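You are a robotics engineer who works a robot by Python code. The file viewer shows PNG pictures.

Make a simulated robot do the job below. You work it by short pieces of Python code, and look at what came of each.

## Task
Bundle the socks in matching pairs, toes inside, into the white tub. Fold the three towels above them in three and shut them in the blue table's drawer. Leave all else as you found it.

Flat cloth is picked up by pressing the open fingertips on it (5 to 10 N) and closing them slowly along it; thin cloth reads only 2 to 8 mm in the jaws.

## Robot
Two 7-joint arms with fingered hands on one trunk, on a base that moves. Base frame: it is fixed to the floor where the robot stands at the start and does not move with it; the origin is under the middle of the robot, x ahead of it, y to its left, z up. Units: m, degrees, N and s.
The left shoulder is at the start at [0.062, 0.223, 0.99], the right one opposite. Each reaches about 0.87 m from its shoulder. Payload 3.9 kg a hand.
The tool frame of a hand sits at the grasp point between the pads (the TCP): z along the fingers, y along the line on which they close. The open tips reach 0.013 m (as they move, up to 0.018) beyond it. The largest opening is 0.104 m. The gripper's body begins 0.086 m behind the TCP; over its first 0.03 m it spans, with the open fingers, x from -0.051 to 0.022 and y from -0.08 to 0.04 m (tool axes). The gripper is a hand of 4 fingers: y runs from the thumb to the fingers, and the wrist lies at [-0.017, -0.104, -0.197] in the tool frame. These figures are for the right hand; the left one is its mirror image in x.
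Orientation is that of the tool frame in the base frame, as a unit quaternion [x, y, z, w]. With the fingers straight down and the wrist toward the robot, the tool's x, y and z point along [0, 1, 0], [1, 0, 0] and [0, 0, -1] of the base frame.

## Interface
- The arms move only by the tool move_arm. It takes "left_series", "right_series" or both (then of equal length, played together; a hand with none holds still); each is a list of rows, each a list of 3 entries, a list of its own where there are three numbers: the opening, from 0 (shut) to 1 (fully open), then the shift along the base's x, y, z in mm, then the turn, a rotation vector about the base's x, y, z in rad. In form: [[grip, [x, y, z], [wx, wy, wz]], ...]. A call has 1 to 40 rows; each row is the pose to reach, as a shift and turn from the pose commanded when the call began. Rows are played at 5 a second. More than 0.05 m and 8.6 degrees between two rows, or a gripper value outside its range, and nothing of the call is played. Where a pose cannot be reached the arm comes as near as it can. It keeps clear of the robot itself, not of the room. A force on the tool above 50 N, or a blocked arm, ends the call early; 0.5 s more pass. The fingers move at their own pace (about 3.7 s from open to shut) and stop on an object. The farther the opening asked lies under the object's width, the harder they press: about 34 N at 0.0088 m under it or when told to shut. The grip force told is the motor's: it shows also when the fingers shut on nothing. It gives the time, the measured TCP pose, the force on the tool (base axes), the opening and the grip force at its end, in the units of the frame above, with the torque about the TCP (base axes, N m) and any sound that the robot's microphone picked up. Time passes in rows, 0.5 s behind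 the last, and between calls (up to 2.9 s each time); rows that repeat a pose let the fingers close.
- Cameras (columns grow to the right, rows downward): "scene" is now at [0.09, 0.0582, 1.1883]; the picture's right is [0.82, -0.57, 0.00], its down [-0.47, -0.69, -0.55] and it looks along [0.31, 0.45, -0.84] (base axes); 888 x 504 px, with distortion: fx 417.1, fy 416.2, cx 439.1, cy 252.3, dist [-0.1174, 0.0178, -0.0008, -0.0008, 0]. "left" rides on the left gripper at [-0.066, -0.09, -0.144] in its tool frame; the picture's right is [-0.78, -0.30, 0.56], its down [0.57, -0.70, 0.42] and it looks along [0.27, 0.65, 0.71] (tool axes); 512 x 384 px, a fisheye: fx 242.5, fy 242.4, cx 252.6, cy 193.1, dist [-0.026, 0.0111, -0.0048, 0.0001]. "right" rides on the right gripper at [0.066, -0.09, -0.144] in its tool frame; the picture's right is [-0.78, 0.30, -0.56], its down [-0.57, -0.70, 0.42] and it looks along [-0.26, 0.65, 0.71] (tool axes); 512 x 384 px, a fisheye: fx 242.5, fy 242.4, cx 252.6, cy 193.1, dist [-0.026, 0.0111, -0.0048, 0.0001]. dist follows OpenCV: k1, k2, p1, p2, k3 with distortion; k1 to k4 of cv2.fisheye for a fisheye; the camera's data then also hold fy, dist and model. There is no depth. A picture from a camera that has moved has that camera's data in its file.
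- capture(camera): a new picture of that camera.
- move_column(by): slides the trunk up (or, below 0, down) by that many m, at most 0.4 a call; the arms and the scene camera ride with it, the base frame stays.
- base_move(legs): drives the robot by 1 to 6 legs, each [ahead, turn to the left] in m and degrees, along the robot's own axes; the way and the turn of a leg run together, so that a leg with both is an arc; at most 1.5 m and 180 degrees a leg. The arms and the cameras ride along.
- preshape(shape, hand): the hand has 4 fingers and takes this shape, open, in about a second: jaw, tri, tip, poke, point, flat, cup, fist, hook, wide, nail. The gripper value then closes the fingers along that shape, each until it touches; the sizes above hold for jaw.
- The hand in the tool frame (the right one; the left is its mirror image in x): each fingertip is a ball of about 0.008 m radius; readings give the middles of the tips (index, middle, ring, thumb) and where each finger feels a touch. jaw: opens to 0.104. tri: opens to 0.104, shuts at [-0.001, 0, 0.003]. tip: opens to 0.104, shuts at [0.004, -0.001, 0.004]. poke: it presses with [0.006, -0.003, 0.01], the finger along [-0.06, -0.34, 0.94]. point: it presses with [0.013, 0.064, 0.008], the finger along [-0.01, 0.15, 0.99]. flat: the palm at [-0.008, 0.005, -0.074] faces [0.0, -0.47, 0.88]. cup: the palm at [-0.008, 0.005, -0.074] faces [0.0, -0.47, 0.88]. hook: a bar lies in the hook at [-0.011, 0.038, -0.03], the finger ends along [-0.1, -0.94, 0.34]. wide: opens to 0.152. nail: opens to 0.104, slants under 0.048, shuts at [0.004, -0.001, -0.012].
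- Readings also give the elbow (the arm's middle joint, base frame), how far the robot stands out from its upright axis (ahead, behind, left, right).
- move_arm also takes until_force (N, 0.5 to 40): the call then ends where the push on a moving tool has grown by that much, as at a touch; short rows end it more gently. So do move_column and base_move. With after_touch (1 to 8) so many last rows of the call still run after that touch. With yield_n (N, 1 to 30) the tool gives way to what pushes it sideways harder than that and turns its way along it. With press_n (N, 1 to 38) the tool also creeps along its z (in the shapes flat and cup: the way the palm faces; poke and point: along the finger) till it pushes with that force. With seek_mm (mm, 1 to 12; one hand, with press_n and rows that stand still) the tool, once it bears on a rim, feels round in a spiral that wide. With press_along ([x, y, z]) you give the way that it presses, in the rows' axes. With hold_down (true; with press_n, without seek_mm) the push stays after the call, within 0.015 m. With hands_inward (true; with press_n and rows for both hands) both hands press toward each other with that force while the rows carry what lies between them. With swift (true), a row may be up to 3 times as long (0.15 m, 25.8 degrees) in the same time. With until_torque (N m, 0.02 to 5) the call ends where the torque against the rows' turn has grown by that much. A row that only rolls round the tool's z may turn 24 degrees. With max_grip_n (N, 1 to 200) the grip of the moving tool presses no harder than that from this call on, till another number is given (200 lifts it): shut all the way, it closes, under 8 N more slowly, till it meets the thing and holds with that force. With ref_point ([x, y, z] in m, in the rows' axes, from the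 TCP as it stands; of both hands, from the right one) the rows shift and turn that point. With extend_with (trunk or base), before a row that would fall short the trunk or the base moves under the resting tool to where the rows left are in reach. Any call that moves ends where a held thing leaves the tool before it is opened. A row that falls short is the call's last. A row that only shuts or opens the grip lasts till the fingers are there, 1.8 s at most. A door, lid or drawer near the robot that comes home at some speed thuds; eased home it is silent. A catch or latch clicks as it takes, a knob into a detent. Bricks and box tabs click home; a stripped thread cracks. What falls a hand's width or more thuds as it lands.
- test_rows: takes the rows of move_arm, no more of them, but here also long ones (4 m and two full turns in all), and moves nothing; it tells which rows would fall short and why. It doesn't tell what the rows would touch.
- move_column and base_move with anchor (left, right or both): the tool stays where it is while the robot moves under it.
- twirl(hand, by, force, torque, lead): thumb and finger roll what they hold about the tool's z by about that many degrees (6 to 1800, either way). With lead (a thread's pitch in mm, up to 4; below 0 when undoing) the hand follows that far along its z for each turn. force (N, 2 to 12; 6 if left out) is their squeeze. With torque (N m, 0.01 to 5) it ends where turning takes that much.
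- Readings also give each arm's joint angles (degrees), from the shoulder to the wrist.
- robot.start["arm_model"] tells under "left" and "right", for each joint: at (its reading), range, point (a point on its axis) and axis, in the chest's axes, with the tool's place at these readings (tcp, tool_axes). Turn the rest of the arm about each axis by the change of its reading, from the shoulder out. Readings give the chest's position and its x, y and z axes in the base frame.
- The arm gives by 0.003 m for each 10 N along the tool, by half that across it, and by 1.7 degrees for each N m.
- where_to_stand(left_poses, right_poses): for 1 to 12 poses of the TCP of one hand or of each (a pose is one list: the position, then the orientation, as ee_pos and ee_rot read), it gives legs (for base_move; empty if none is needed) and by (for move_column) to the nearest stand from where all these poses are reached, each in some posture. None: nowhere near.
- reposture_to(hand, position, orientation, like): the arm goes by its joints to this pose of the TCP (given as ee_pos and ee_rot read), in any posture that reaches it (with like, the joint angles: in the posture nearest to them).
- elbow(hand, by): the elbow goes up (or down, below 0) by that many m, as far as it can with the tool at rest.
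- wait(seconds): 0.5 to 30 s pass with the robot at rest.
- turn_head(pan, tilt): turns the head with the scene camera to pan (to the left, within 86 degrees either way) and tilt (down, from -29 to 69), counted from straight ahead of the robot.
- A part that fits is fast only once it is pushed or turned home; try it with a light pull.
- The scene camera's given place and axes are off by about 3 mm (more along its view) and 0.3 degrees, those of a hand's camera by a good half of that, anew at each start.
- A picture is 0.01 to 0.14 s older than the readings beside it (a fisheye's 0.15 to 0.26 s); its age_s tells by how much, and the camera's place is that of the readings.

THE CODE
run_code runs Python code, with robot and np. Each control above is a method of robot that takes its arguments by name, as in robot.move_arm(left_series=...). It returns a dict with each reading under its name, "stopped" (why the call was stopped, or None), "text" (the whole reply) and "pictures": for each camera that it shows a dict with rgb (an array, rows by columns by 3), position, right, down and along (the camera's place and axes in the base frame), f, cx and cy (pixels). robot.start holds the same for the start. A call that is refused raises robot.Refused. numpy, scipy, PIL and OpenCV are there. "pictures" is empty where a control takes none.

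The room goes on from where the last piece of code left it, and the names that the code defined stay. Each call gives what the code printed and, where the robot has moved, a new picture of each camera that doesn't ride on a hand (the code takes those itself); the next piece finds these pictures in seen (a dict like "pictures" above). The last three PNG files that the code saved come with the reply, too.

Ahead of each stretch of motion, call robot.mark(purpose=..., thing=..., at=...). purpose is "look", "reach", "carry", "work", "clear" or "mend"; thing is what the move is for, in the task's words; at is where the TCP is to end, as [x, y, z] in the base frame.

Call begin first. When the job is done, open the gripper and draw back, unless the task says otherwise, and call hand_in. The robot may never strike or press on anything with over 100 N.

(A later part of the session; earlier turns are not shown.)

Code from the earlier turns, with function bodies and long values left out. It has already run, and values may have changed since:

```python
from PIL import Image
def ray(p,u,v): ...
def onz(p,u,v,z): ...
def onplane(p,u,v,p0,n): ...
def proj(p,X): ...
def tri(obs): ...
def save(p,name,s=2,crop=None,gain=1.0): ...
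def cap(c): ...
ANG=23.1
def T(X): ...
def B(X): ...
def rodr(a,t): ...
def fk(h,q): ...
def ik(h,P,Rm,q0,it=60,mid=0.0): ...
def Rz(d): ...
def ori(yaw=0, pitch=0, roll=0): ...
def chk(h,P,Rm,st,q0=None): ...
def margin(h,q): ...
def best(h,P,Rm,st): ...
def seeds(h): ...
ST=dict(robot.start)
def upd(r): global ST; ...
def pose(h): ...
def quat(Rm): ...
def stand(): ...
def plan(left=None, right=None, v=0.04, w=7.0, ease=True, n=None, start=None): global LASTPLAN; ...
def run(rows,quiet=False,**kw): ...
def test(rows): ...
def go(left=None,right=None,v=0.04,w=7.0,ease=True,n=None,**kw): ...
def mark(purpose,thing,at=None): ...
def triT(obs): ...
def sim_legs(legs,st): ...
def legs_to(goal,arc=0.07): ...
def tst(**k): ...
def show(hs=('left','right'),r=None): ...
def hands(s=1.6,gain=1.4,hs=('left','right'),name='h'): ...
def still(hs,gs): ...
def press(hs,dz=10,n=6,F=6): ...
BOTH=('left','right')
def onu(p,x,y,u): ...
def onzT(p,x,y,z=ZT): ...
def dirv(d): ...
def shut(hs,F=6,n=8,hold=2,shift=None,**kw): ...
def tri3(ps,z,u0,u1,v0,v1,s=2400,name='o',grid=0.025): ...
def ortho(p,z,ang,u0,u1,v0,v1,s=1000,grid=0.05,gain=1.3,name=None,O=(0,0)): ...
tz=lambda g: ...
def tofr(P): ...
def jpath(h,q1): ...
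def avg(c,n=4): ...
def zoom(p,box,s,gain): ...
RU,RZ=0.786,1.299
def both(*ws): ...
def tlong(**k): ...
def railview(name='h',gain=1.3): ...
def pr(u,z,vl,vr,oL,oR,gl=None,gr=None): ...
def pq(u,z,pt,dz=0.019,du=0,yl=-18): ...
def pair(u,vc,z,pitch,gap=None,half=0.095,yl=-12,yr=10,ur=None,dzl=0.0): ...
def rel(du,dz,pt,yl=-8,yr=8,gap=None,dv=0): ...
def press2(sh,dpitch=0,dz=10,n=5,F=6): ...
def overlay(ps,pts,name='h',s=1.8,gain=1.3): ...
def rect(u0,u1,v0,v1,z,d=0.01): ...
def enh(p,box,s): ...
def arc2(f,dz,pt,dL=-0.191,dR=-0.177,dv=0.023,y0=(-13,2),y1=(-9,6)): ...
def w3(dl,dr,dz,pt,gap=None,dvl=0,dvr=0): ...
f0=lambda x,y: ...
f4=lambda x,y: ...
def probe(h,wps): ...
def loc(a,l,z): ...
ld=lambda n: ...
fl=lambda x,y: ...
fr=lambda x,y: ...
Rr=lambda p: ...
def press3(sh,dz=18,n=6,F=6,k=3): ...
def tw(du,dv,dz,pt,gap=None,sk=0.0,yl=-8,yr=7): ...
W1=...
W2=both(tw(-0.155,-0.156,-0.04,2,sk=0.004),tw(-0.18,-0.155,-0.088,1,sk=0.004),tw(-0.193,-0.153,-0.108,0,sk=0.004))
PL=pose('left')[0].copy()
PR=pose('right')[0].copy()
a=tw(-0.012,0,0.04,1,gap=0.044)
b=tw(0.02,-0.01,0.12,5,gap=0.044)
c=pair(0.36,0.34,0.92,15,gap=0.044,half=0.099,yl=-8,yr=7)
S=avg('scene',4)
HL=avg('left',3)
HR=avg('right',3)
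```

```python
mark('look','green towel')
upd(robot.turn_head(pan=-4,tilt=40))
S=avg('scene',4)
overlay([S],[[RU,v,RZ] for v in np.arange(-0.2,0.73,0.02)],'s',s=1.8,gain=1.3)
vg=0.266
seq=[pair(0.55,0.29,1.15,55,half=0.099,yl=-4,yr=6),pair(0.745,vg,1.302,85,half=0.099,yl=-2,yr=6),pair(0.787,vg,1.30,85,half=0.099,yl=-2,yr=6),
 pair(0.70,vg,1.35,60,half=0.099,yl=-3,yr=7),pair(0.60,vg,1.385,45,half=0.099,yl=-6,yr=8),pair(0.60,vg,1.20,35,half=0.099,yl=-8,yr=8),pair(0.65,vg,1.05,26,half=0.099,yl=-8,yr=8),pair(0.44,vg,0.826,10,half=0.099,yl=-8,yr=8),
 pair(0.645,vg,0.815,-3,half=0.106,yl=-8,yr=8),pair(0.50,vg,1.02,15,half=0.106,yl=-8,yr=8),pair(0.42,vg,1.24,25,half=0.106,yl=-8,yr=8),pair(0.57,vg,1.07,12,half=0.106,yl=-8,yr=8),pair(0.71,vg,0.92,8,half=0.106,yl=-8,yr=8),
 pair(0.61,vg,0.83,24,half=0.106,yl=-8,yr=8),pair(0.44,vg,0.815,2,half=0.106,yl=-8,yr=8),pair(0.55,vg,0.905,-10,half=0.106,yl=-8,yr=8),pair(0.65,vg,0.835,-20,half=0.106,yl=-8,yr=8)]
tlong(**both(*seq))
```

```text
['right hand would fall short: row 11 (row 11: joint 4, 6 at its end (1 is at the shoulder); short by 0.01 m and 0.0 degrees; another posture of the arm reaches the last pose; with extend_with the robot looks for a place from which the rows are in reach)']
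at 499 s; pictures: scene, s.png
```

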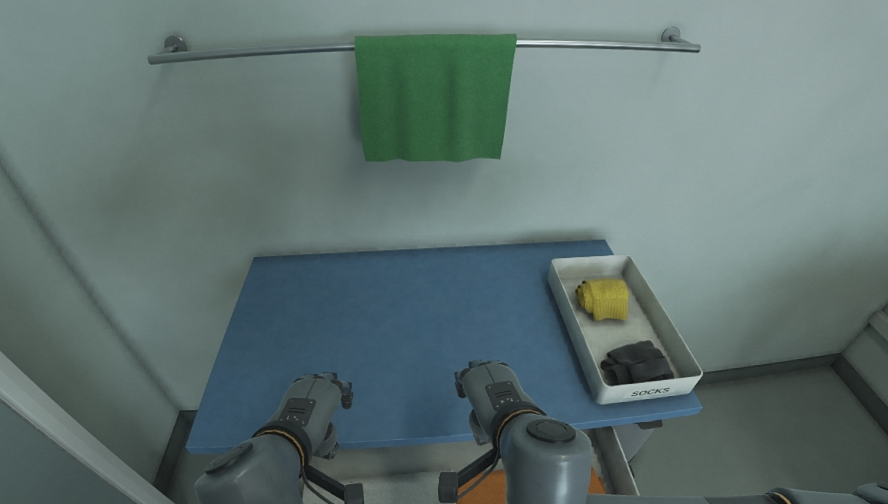

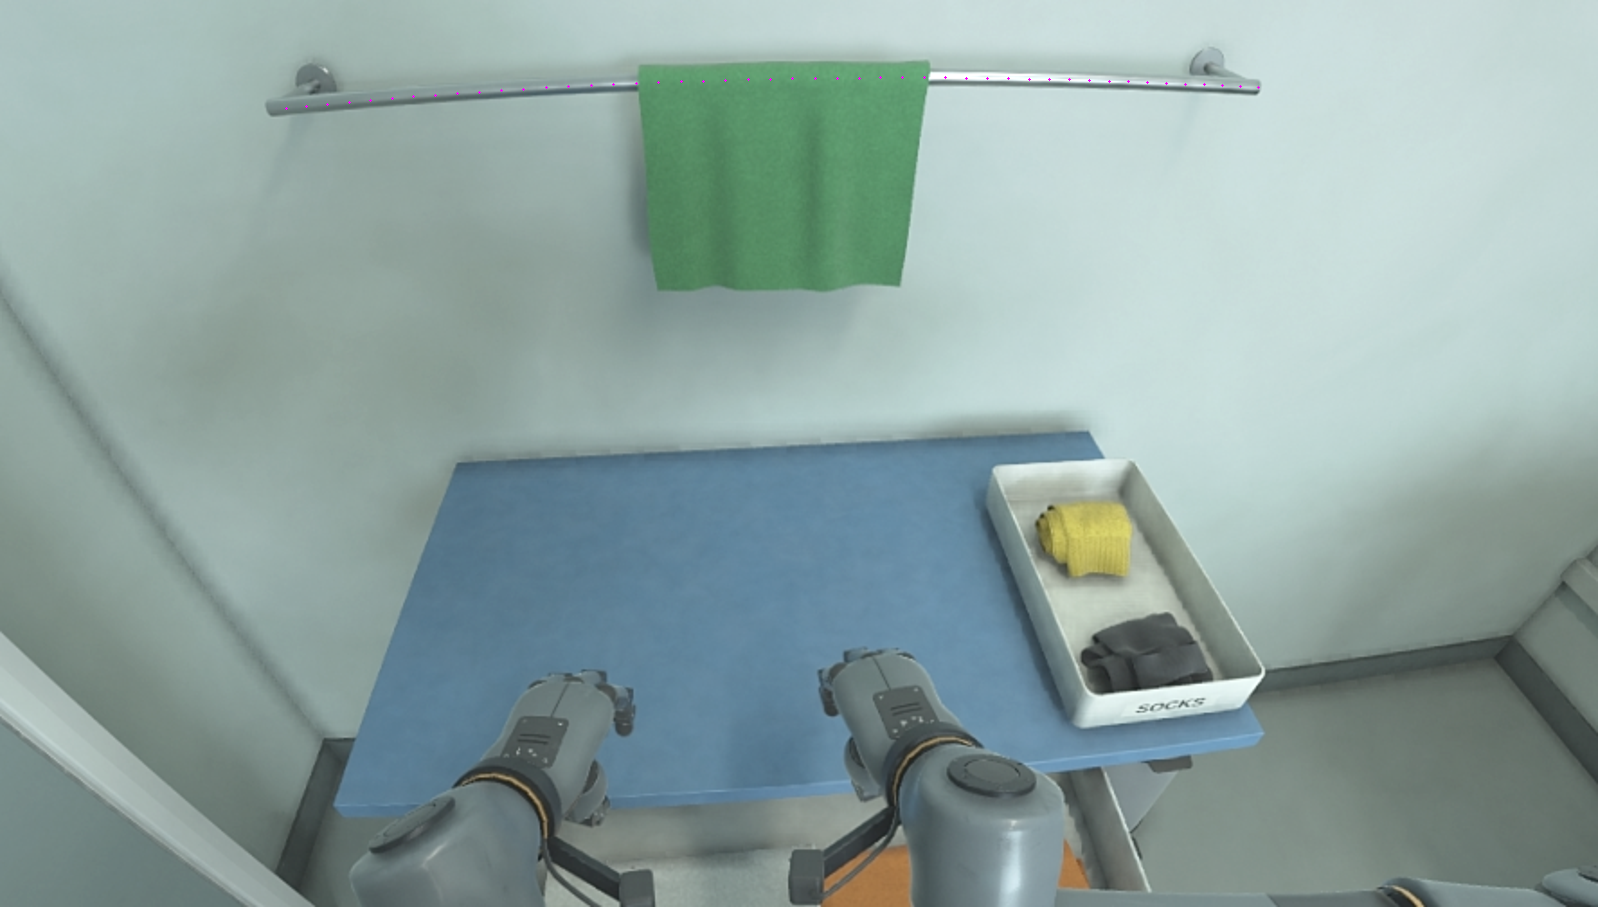

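```python
print(onu(S,639/1.8-.5,72/1.8-.5,RU-0.005),onu(S,928/1.8-.5,68/1.8-.5,RU-0.005),onu(S,658/1.8,290/1.8,RU-0.012),onu(S,900/1.8,287/1.8,RU-0.012))
PT=82
RLc=np.array([0.791,0.364,1.302]); RRc=np.array([0.784,0.160,1.298])
Rl=ori(-2,PT); Rr_=ori(5,PT)
pre=((RLc-0.04*Rl[:,2],Rl,0.046/0.104),(RRc-0.04*Rr_[:,2],Rr_,0.046/0.152))
W=both(pair(0.53,0.30,1.10,45,half=0.10,yl=-5,yr=6,gap=0.045),pair(0.68,0.268,1.28,74,half=0.102,yl=-3,yr=5,gap=0.046),pre)
tst(**W)
```

```text
[0.781 0.396 1.31 ] [0.781 0.139 1.309] [0.774 0.399 1.098] [0.774 0.146 1.09 ]
15 ['every row is in reach']
at 499 s; pictures: scene
```

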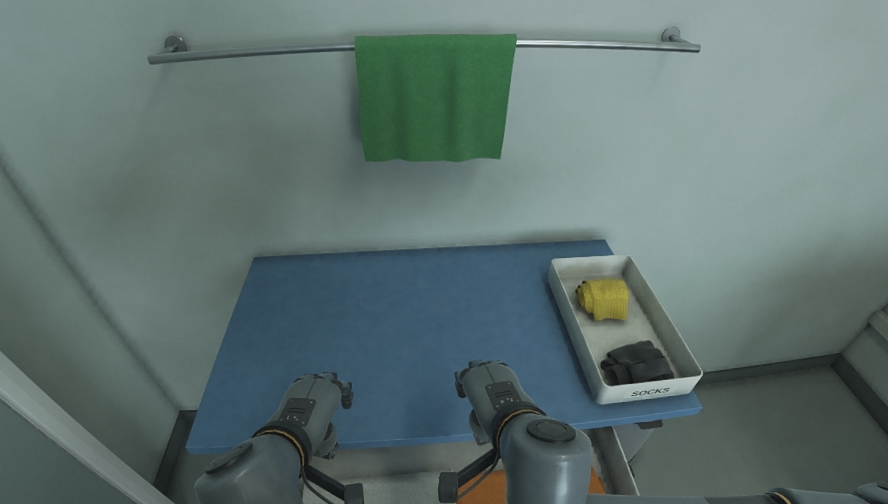

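```python
RRc[1]=0.162
pre=((RLc-0.04*Rl[:,2],Rl,0.046/0.104),(RRc-0.04*Rr_[:,2],Rr_,0.046/0.152))
W=both(pair(0.53,0.30,1.10,45,half=0.10,yl=-5,yr=6,gap=0.045),pair(0.68,0.268,1.28,74,half=0.101,yl=-3,yr=5,gap=0.046),pre)
mark('reach','green towel',(0.748,0.263,1.305))
go(**W,v=0.04,w=6.5)
ps=railview()
```

```text
t 502.7 stopped: None stand [-0.064, 0.326, -0.6, 1.238]
left [0.751  0.3653 1.3077] ypr [-2.6 81.8  0.4] F [ 0.3 -0.7 -0.1] gap 0.0455 gf 0.0 q [59, 23, -36, 64, -71, -36, 110] el [0.29 0.59 1.13]
   tips [[-0.0098, 0.0307, 0.0042], [0.0112, 0.0309, 0.0043], [0.032, 0.0306, 0.0004], [0.0, -0.0319, 0.0031]]
right [0.7446 0.1589 1.3033] ypr [ 5.9 82.  -1.1] F [ 0.7 -0.7 -0.3] gap 0.0452 gf 0.1 q [54, 42, -37, 71, -76, -28, 130] el [ 0.25 -0.04  1.14]
   tips [[0.0099, 0.0312, 0.0037], [-0.0109, 0.0303, 0.0041], [-0.0323, 0.03, 0.0011], [0.0005, -0.032, 0.0035]]
at 503 s; pictures: scene, h.png
```

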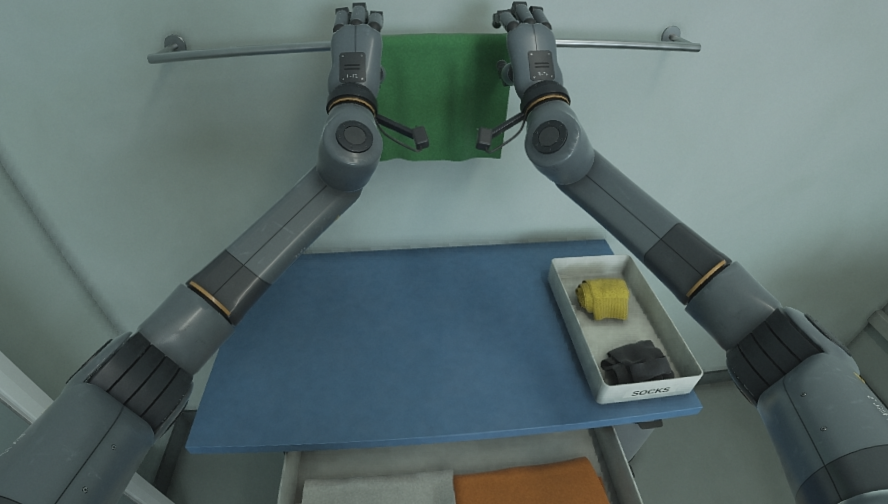

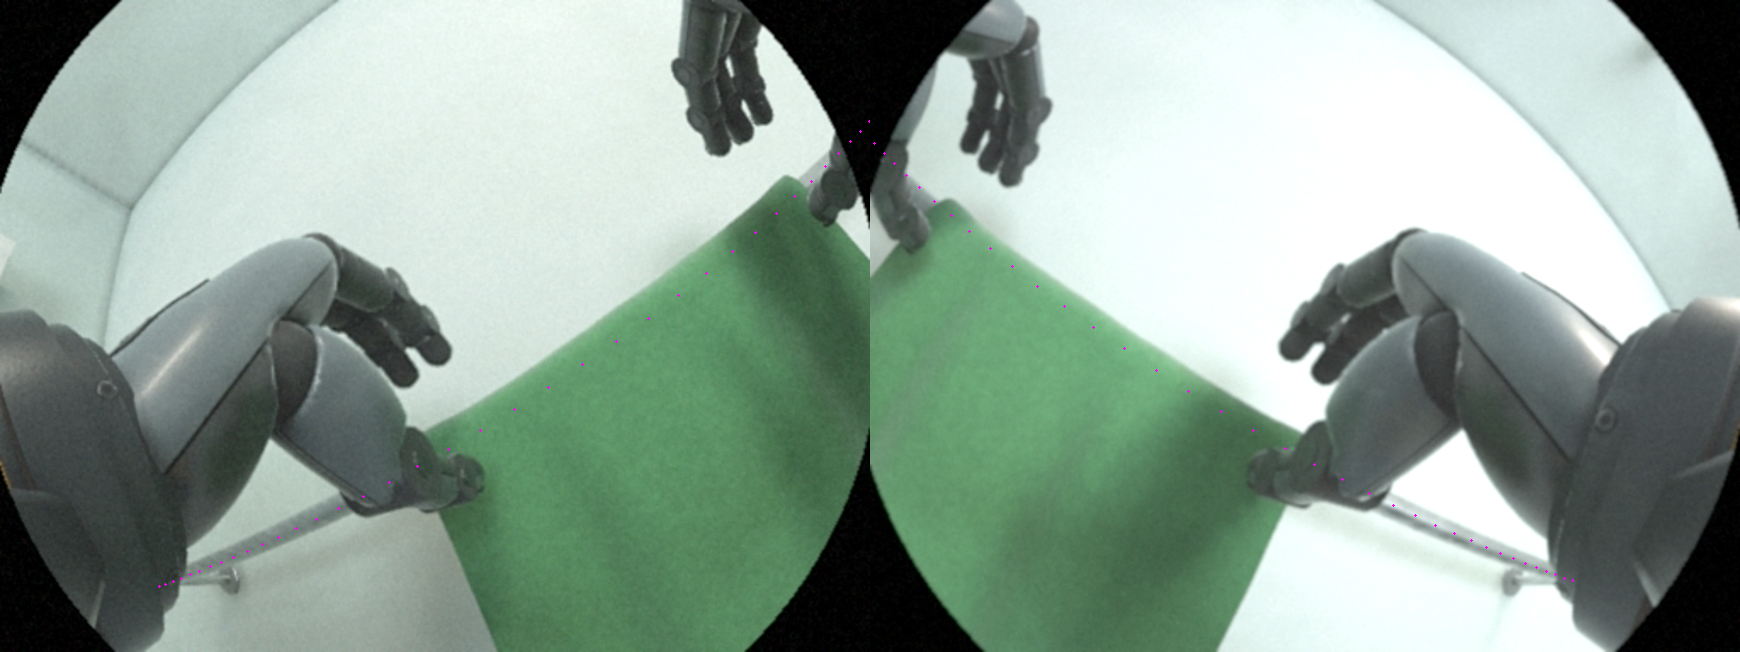

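```python
RLc=np.array([0.791,0.364,1.303]); RRc=np.array([0.784,0.162,1.299])
mark('reach','green towel',(0.786,0.263,1.301))
go(left=[(RLc-0.002*Rl[:,2],Rl,None)],right=[(RRc-0.002*Rr_[:,2],Rr_,None)],n=4,ease=False)
mark('work','green towel',(0.786,0.263,1.301))
run({h+'_series':[[0.0,[0,0,0],[0,0,0]]] for h in BOTH},max_grip_n=15)
ps=railview()
```

```text
t 504.1 stopped: None stand [-0.064, 0.326, -0.6, 1.238]
left [0.7893 0.3646 1.3039] ypr [-2.6 82.   0.8] F [ 0.1 -0.6  0. ] gap 0.0455 gf 0.1 q [66, 22, -39, 50, -78, -35, 123] el [0.3  0.57 1.16]
   tips [[-0.0098, 0.0307, 0.0042], [0.0112, 0.0309, 0.0043], [0.032, 0.0306, 0.0004], [0.0, -0.0319, 0.0031]]
right [0.7818 0.1613 1.3   ] ypr [ 5.6 82.1 -0.7] F [ 0.3 -0.6 -0.3] gap 0.0452 gf 0.1 q [61, 39, -41, 58, -85, -27, 143] el [ 0.27 -0.02  1.16]
   tips [[0.0099, 0.0312, 0.0037], [-0.0109, 0.0303, 0.0041], [-0.0323, 0.03, 0.0011], [0.0005, -0.032, 0.0035]]
t 506.7 stopped: None stand [-0.064, 0.326, -0.6, 1.238]
left [0.786  0.3643 1.307 ] ypr [-2.7 82.3  0.8] F [ 2.1 -1.   2.6] gap 0.0083 gf 15.1 q [66, 22, -39, 50, -78, -35, 123] el [0.3  0.57 1.16]
   tips [[-0.0083, 0.012, 0.0053], [0.0104, 0.0136, 0.0042], [0.031, 0.0134, 0.0008], [0.001, -0.0205, 0.0044]]
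right [0.7751 0.1612 1.3048] ypr [ 3.1 82.6  2.2] F [-9.2 -0.5  2.3] gap 0.0049 gf 14.7 q [60, 40, -40, 59, -85, -27, 143] el [ 0.27 -0.02  1.16]
   tips [[0.0066, 0.0057, 0.0028], [-0.0113, 0.0078, 0.005], [-0.03, 0.0081, -0.001], [-0.0005, -0.015, 0.0018]]
  | left_mean force: [1.17, -0.36, 1.85]
  | right_mean force: [-1.88, -1.56, 1.31]
at 507 s; pictures: scene, h.png
```

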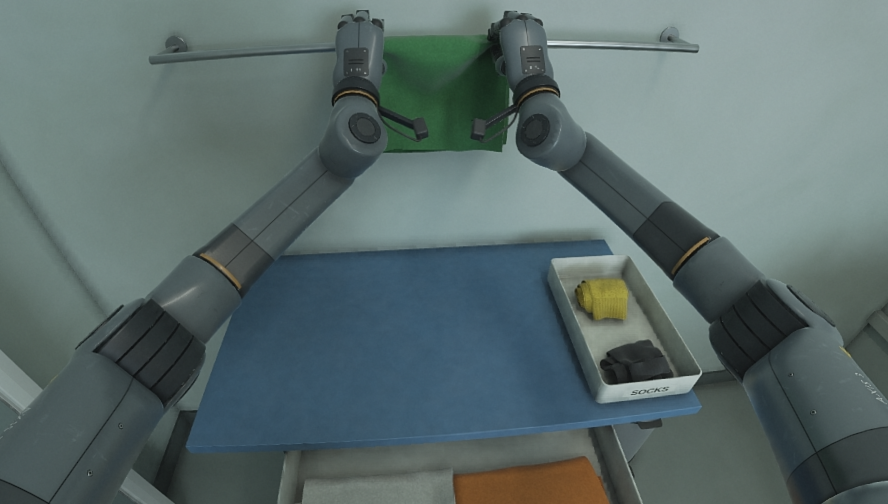

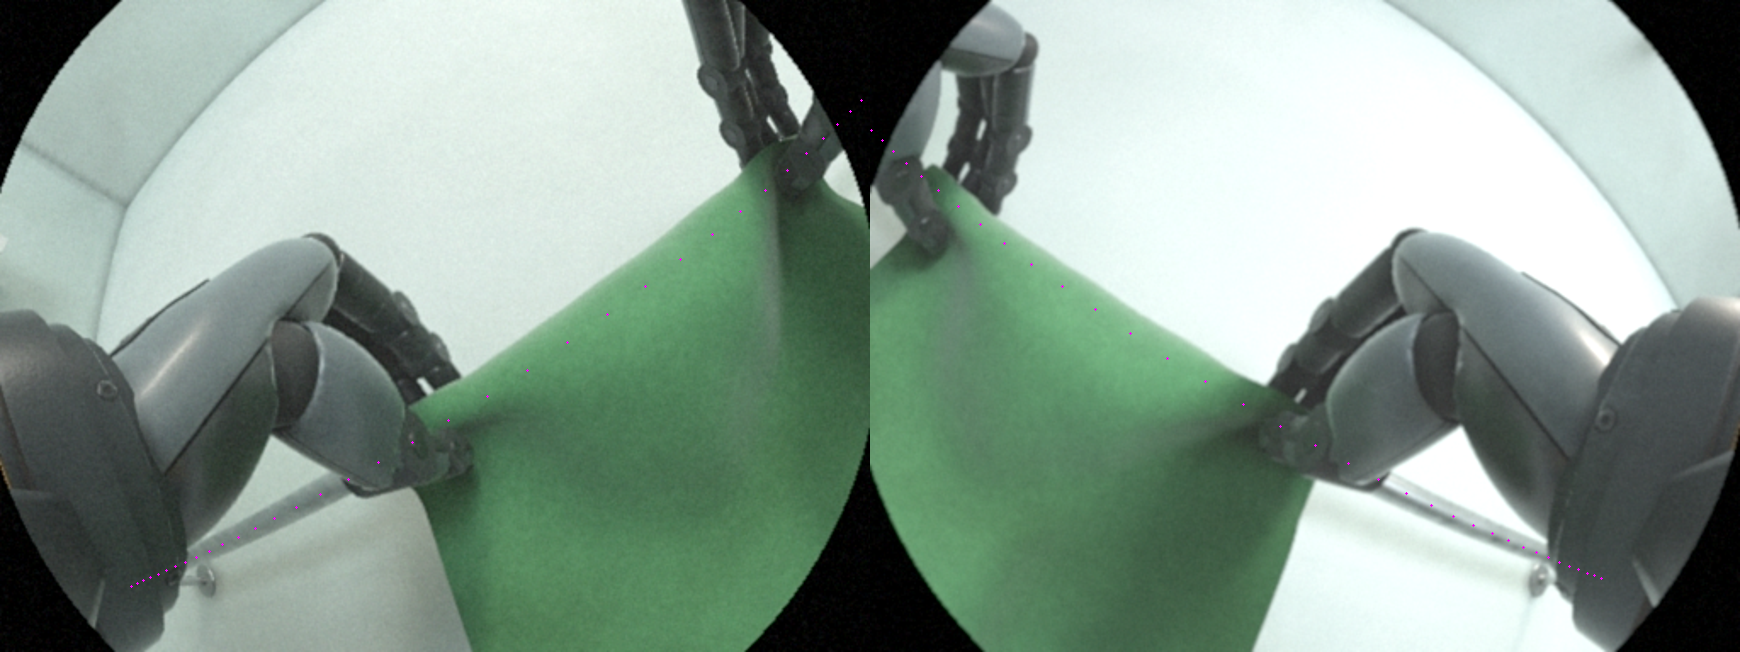

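```python
zl=Rl[:,2]; n=12
rows={h+'_series':[[0.0,B(-zl*23*(i+1)/n+np.array([0,0,3*(i+1)/n])).tolist(),[0,0,0]] for i in range(n)] for h in BOTH}
mark('work','green towel',(0.763,0.263,1.307))
run(rows)
ps=railview()
```

```text
t 510.3 stopped: None stand [-0.064, 0.326, -0.6, 1.238]
left [0.7662 0.3652 1.3102] ypr [-2.3 81.9  0.4] F [ 0.6 -0.7  0.2] gap 0.0036 gf 14.7 q [62, 22, -37, 59, -74, -35, 114] el [0.29 0.58 1.14]
   tips [[-0.0075, 0.0078, 0.0039], [0.0113, 0.0102, 0.0039], [0.0301, 0.0041, -0.0014], [0.0015, -0.0086, 0.0018]]
right [0.7591 0.1626 1.3055] ypr [ 2.8 82.3  2.6] F [ 0.7 -0.7 -0.1] gap 0.0 gf 15.0 q [56, 41, -38, 66, -79, -27, 135] el [ 0.26 -0.03  1.15]
   tips [[0.0067, 0.0032, 0.0041], [-0.0109, 0.0051, 0.005], [-0.03, 0.0081, -0.001], [0.0006, -0.0149, 0.0032]]
at 511 s; pictures: scene, h.png
```

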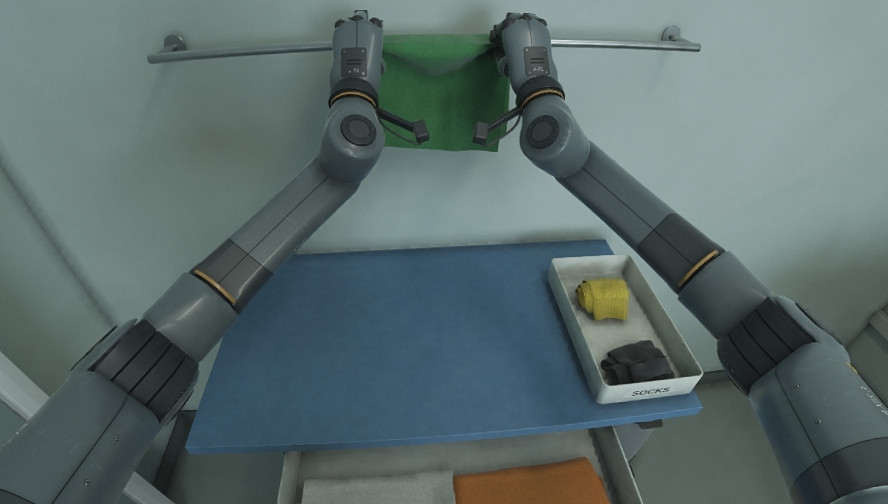

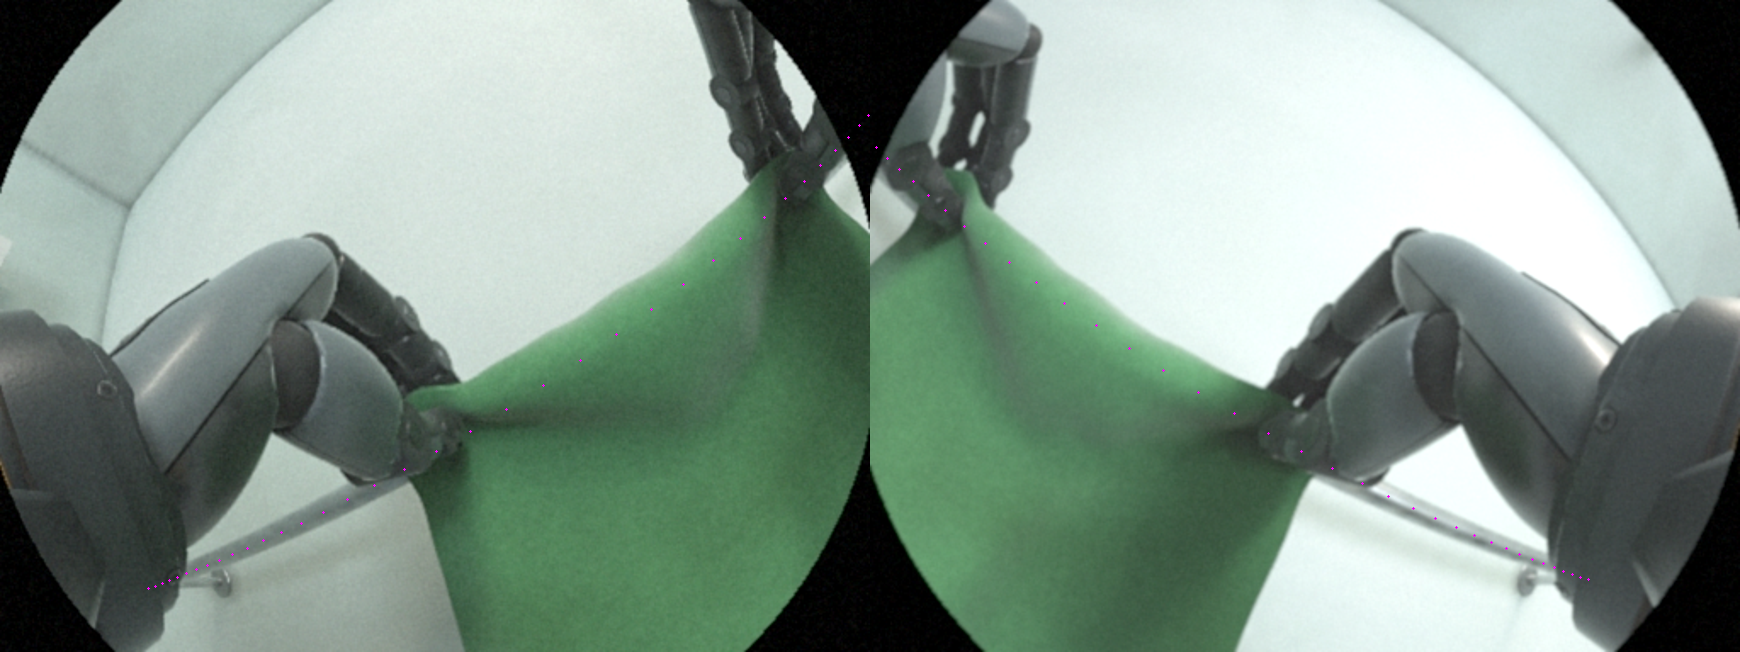

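```python
HL=avg('left',8); HR=avg('right',8); S=avg('scene',6)
Image.fromarray(np.hstack([zoom(HL,(410,50,512,150),7,2.2),zoom(HR,(200,200,300,300),7,2.2),zoom(S,(470,5,540,75),10,2.0)])).save('h.png')
print(ST['right_fingertips'],ST['left_fingertips'])
upd(robot.wait(seconds=0.5)) if False else None
```

```text
[[0.0067, 0.0032, 0.0041], [-0.0109, 0.0051, 0.005], [-0.03, 0.0081, -0.001], [0.0006, -0.0149, 0.0032]] [[-0.0075, 0.0078, 0.0039], [0.0113, 0.0102, 0.0039], [0.0301, 0.0041, -0.0014], [0.0015, -0.0086, 0.0018]]
at 511 s; pictures: none, as the robot has not moved
```

View /workdir/runs/start0/h.png

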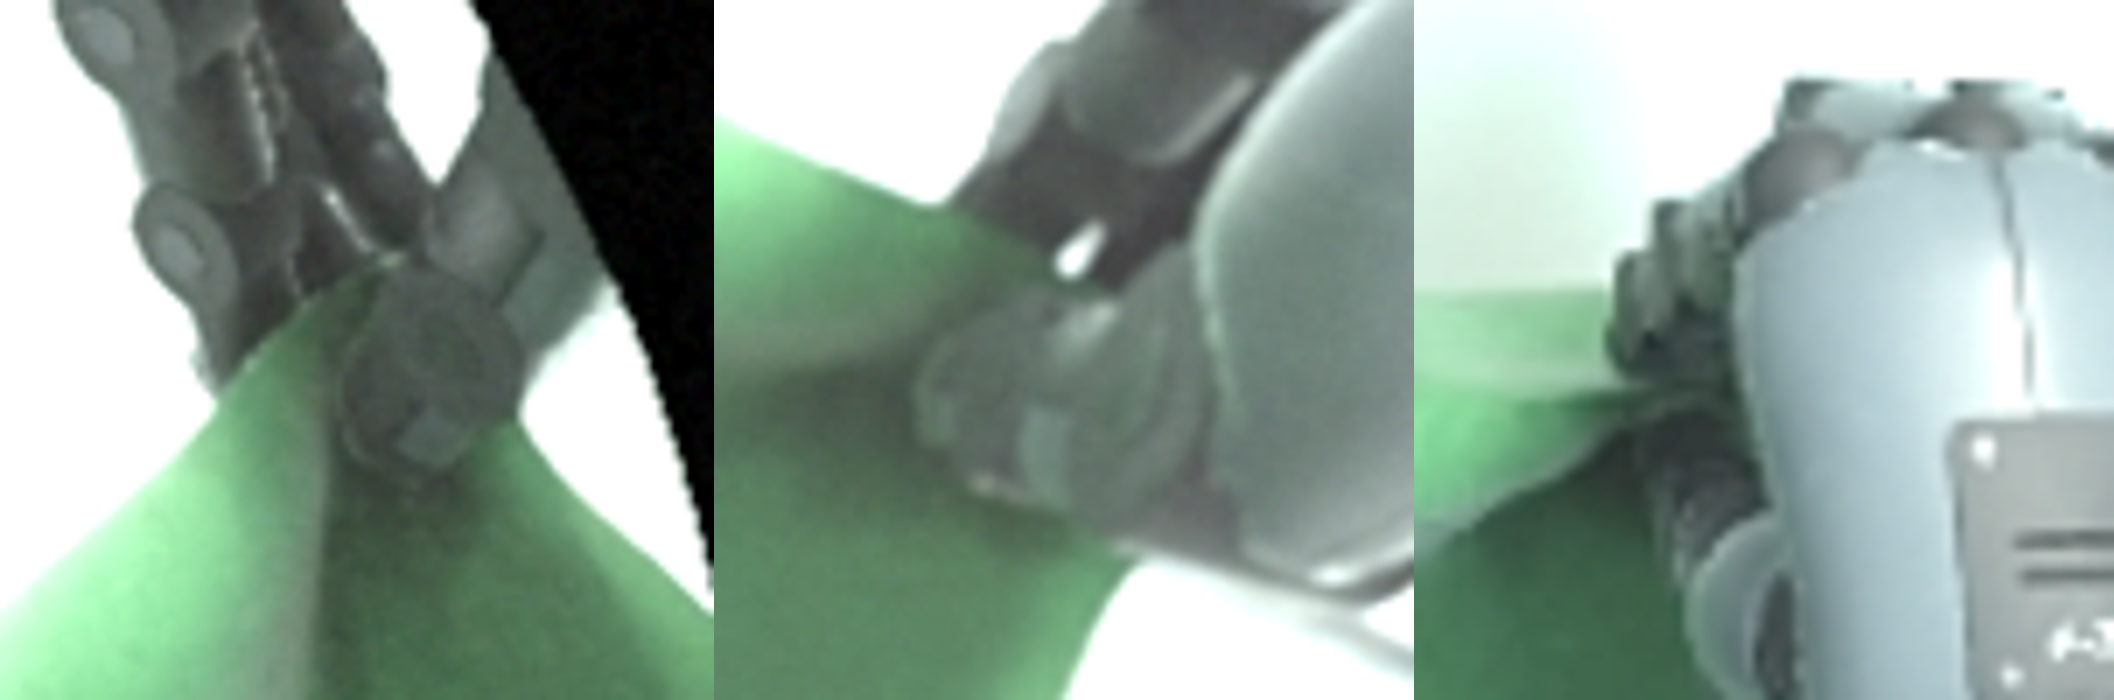

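```python
vg=0.264; hf=0.101
W=both(pair(0.70,vg,1.355,62,half=hf,yl=-3,yr=6,dzl=0.004),pair(0.595,vg,1.38,46,half=hf,yl=-6,yr=8,dzl=0.004),pair(0.585,vg,1.25,38,half=hf,yl=-8,yr=8,dzl=0.004),pair(0.635,vg,1.10,30,half=hf,yl=-8,yr=8,dzl=0.004))
tst(**W)
mark('carry','green towel',(0.635,vg,1.10))
go(**W,v=0.03,w=6)
S=avg('scene',4); HL=avg('left',3); HR=avg('right',3)
save(np.hstack([HL['rgb'],HR['rgb']]),'h',1.8,gain=1.3)
save(S,'s',4,crop=(300,130,600,380),gain=1.6)
```

```text
16 ['every row is in reach']
t 515.8 stopped: None stand [-0.064, 0.326, -0.6, 1.236]
left [0.6349 0.3641 1.1028] ypr [-7.7 30.2 -0.3] F [ 0.1 -0.6 -0.4] gap 0.0016 gf 15.2 q [41, 24, -36, 101, -1, -67, 48] el [0.23 0.62 1.05]
   tips [[-0.0071, 0.0063, 0.0039], [0.0111, 0.0086, 0.0027], [0.0294, -0.0014, -0.0006], [0.001, -0.0108, 0.0032]]
right [0.6347 0.1625 1.1   ] ypr [ 7.9 30.  -0.1] F [ 0.3 -0.  -0.2] gap 0.0 gf 15.4 q [53, 65, -59, 110, 16, -48, 73] el [ 0.2  -0.12  1.19]
   tips [[0.0073, 0.0006, 0.0037], [-0.011, 0.0026, 0.0033], [-0.03, 0.0081, -0.001], [0.0, -0.0162, 0.0032]]
at 517 s; pictures: scene, h.png, s.png
```

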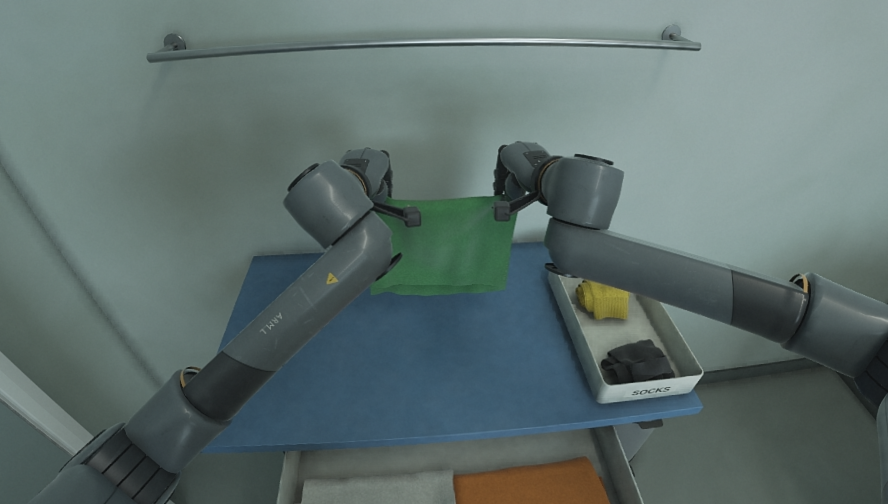

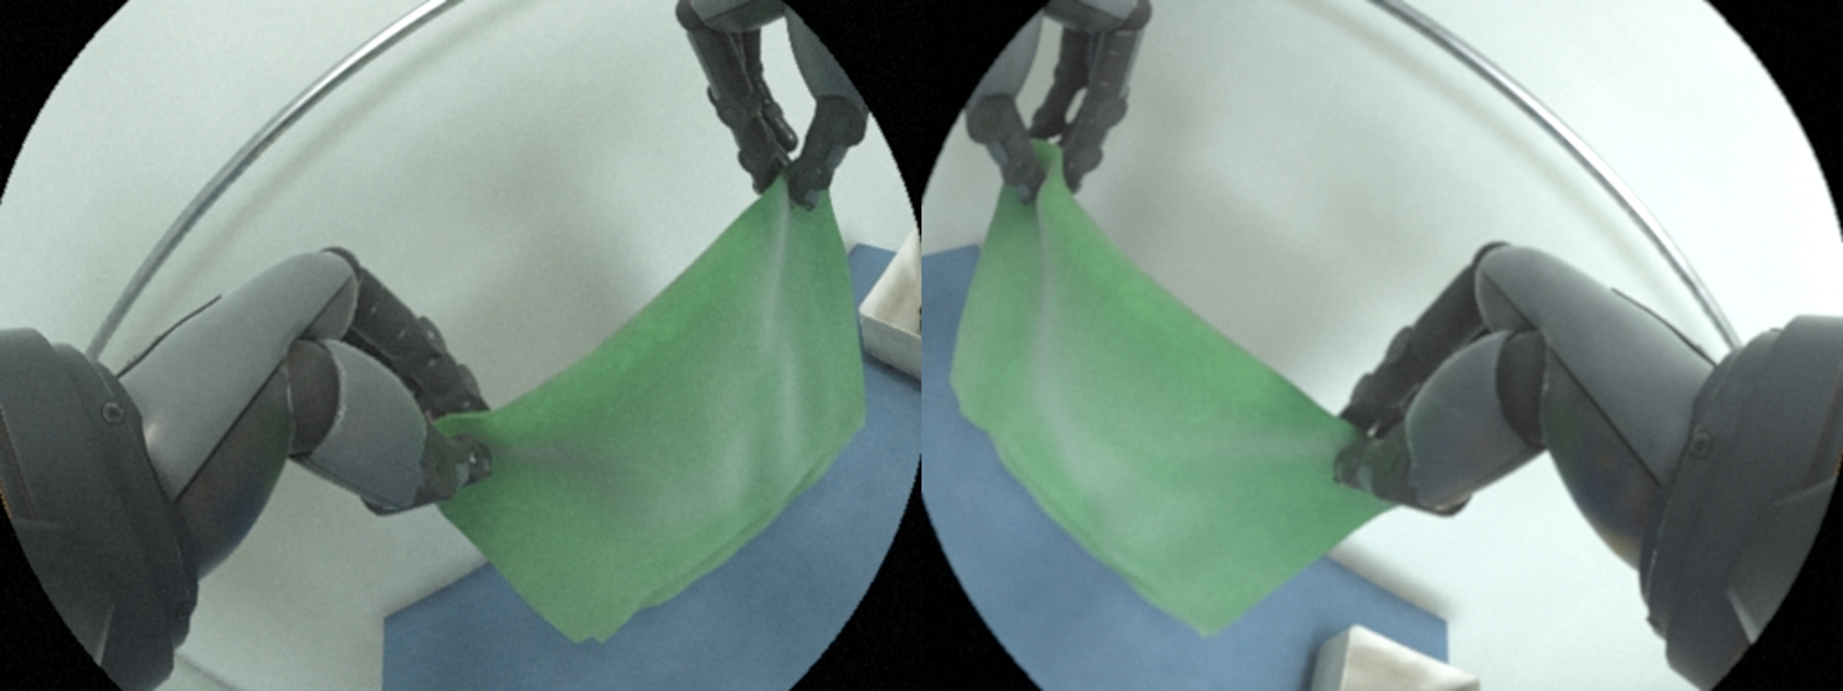

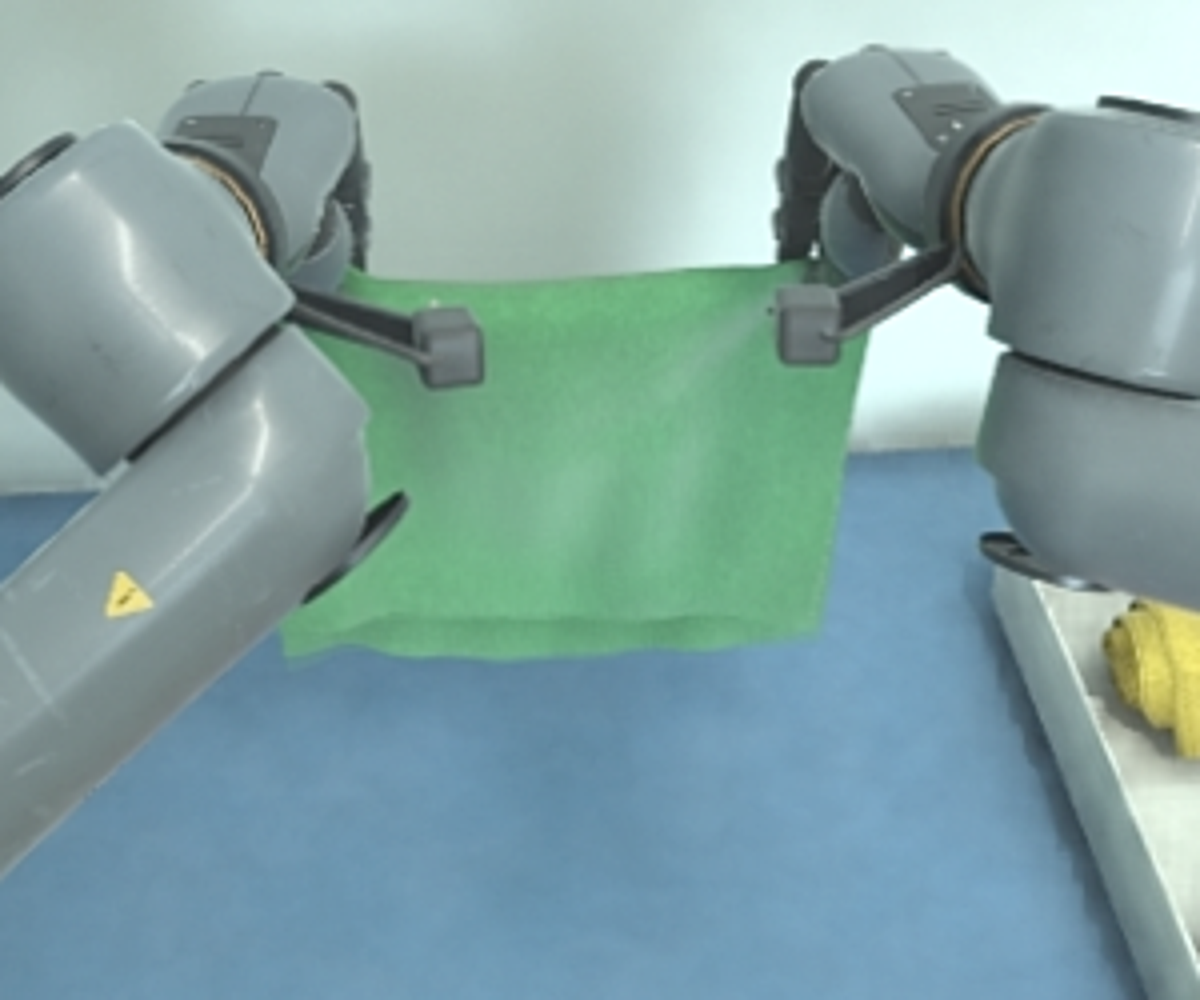

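```python
print(onu(S,300+560/4,130+658/4,0.65),onu(S,300+560/4,130+616/4,0.645))
W=both(pair(0.642,vg,1.065,27,half=hf,yl=-8,yr=8,dzl=0.004),pair(0.628,vg,1.025,24,half=hf,yl=-8,yr=8,dzl=0.004),pair(0.532,vg,0.917,17,half=hf,yl=-8,yr=8,dzl=0.004),pair(0.44,vg,0.827,10,half=hf,yl=-8,yr=8,dzl=0.004))
tst(**W)
mark('carry','green towel',(0.44,vg,0.827))
go(**W,v=0.022,w=5)
S=avg('scene',5); HL=avg('left',4); HR=avg('right',4)
save(np.hstack([HL['rgb'],HR['rgb']]),'h',1.8,gain=1.3)
Image.fromarray(np.hstack([ortho(p,0.802,ANG,0.38,0.72,0.08,0.44,1700,grid=0.025,gain=1.5) for p in (S,HL,HR)])).save('o.png')
```

```text
[0.65  0.271 0.859] [0.645 0.271 0.893]
10 ['every row is in reach']
t 521.3 stopped: None stand [-0.064, 0.326, -0.6, 1.238]
left [0.4402 0.3654 0.8319] ypr [-8.1  9.9  0.1] F [ 0.2 -0.4 -0.3] gap 0.0016 gf 14.6 q [9, 27, -52, 110, -15, -65, 57] el [0.08 0.66 0.98]
   tips [[-0.0071, 0.0063, 0.0039], [0.0111, 0.0086, 0.0027], [0.0294, -0.0014, -0.0006], [0.001, -0.0108, 0.0032]]
right [0.4397 0.1633 0.8273] ypr [ 8.   9.7 -0.3] F [-0.2 -0.   0.5] gap 0.0 gf 14.9 q [26, 64, -71, 118, -6, -50, 85] el [ 0.11 -0.14  1.11]
   tips [[0.0073, 0.0006, 0.0037], [-0.011, 0.0026, 0.0033], [-0.03, 0.0081, -0.001], [0.0, -0.0162, 0.0032]]
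at 521 s; pictures: scene, h.png, o.png
```

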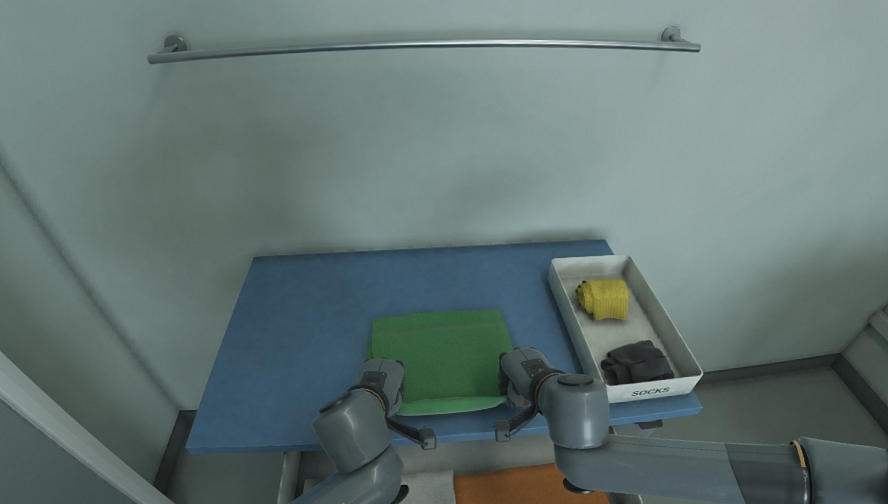

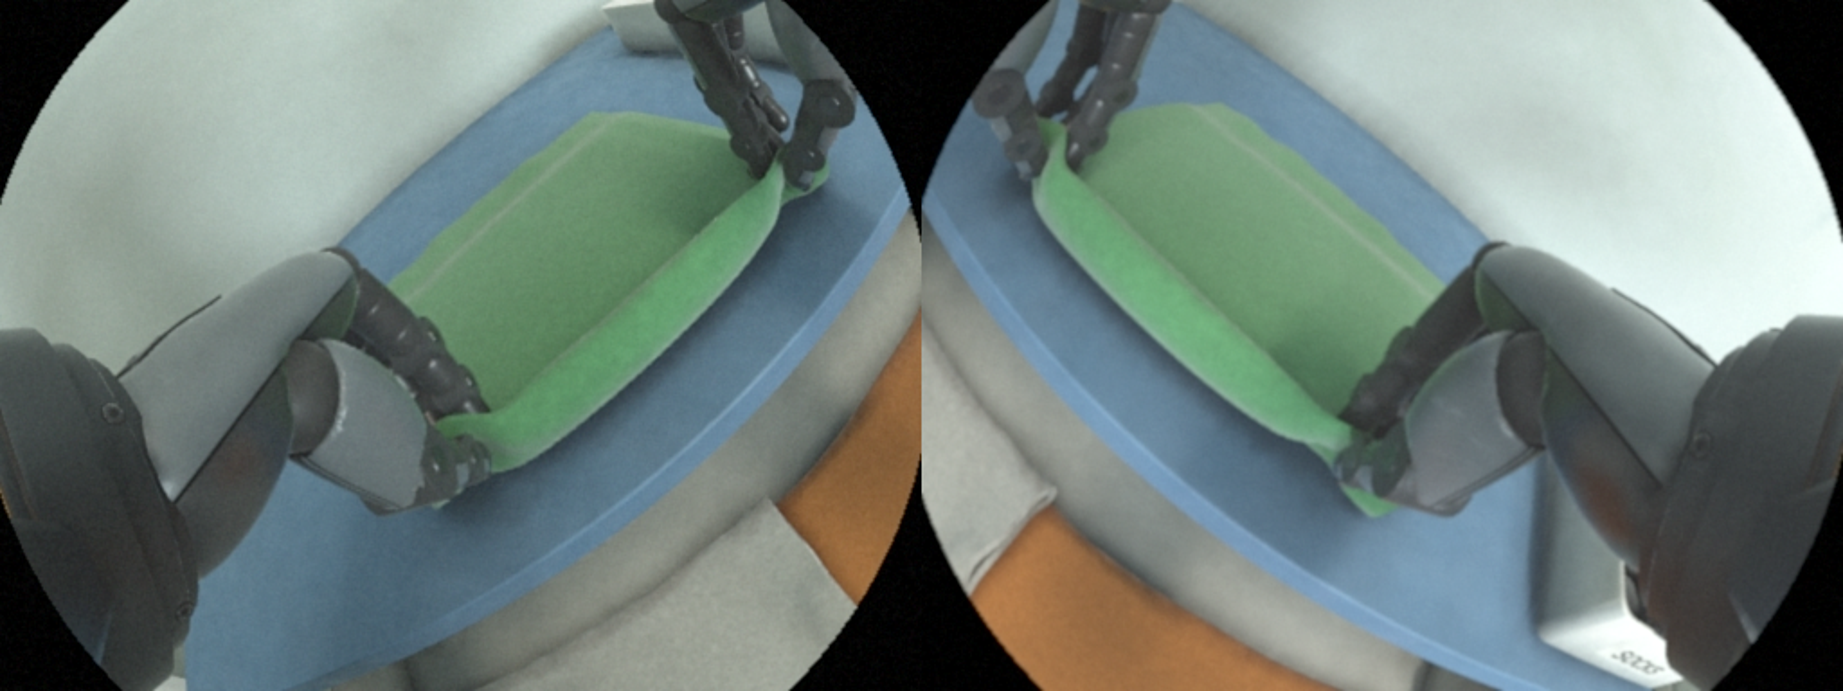

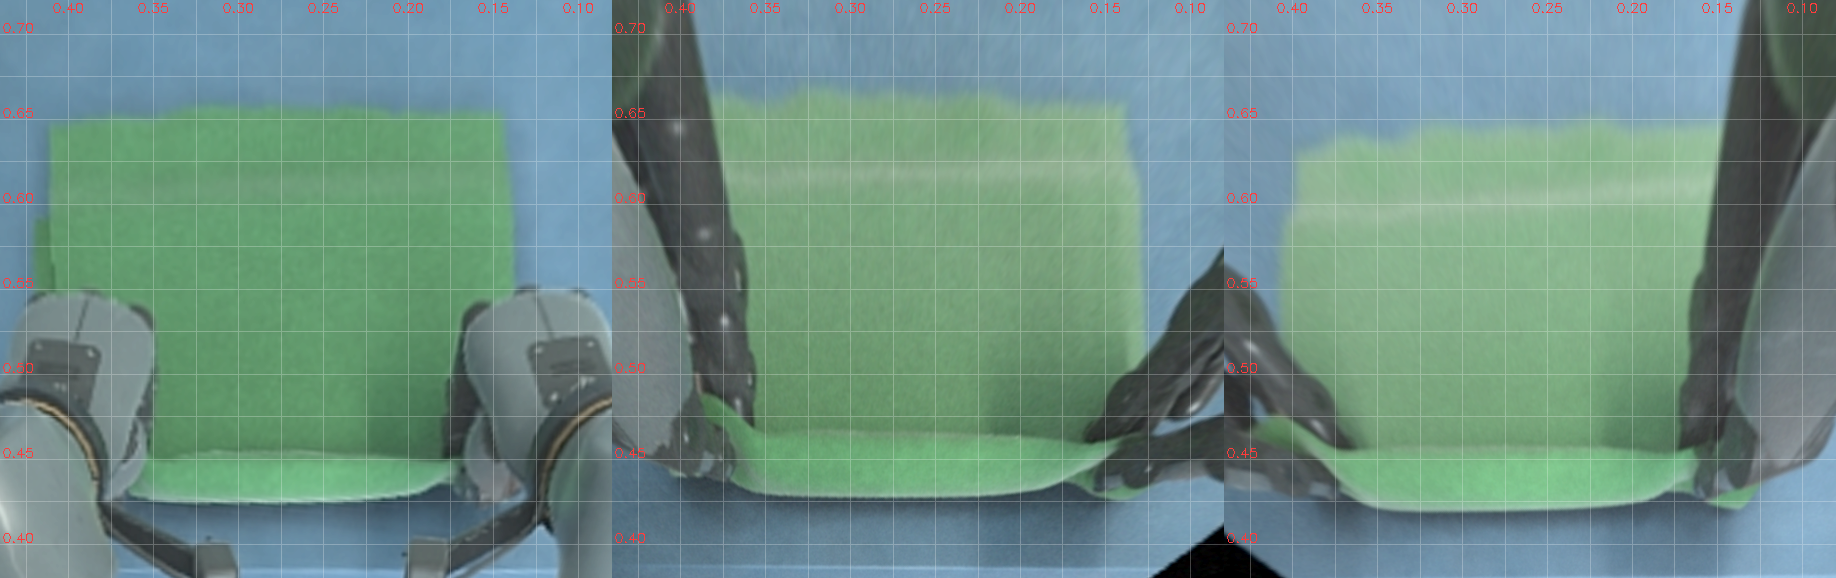

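```python
PL=pose('left')[0].copy(); PR=pose('right')[0].copy()
mark('clear','green towel',(0.44,vg,0.83))
go(**both(rel(-0.002,0.003,10,gap=0.032)),n=4,ease=False,quiet=True)
d=(((0.632,0.380,0.828),ori(-7,-1),0.031/0.104),((0.627,0.164,0.824),ori(8,-1),0.031/0.152))
mark('reach','green towel',(0.63,0.272,0.825))
go(**both(rel(0.008,0.042,8,gap=0.032),rel(0.135,0.042,2,gap=0.031,dv=0.005),d),v=0.03,w=6)
S=avg('scene',3); HL=avg('left',4); HR=avg('right',4)
save(np.hstack([HL['rgb'],HR['rgb']]),'h',1.8,gain=1.3)
Image.fromarray(np.hstack([ortho(p,0.801,ANG,0.38,0.72,0.08,0.44,1700,grid=0.025,gain=1.5) for p in (S,HL,HR)])).save('o.png')
```

```text
t 525.3 stopped: None stand [-0.064, 0.326, -0.6, 1.238]
left [0.632  0.3802 0.8284] ypr [-7.3 -0.7 -0.1] F [-0.2 -0.2  0.1] gap 0.0325 gf 0.0 q [40, 15, -42, 66, 15, -59, 40] el [0.23 0.58 1.04]
   tips [[-0.009, 0.0221, 0.0033], [0.0111, 0.0223, 0.0042], [0.0322, 0.0242, -0.0003], [-0.0005, -0.0234, 0.0027]]
right [0.6276 0.1649 0.8237] ypr [ 8.3 -1.1  0.1] F [-0.2 -0.1  0. ] gap 0.0325 gf 0.0 q [54, 43, -74, 76, 40, -42, 55] el [ 0.24 -0.04  1.13]
   tips [[0.0088, 0.0226, 0.004], [-0.0122, 0.0244, 0.0051], [-0.0314, 0.0246, -0.0003], [0.0002, -0.024, 0.0026]]
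at 525 s; pictures: scene, h.png, o.png
```

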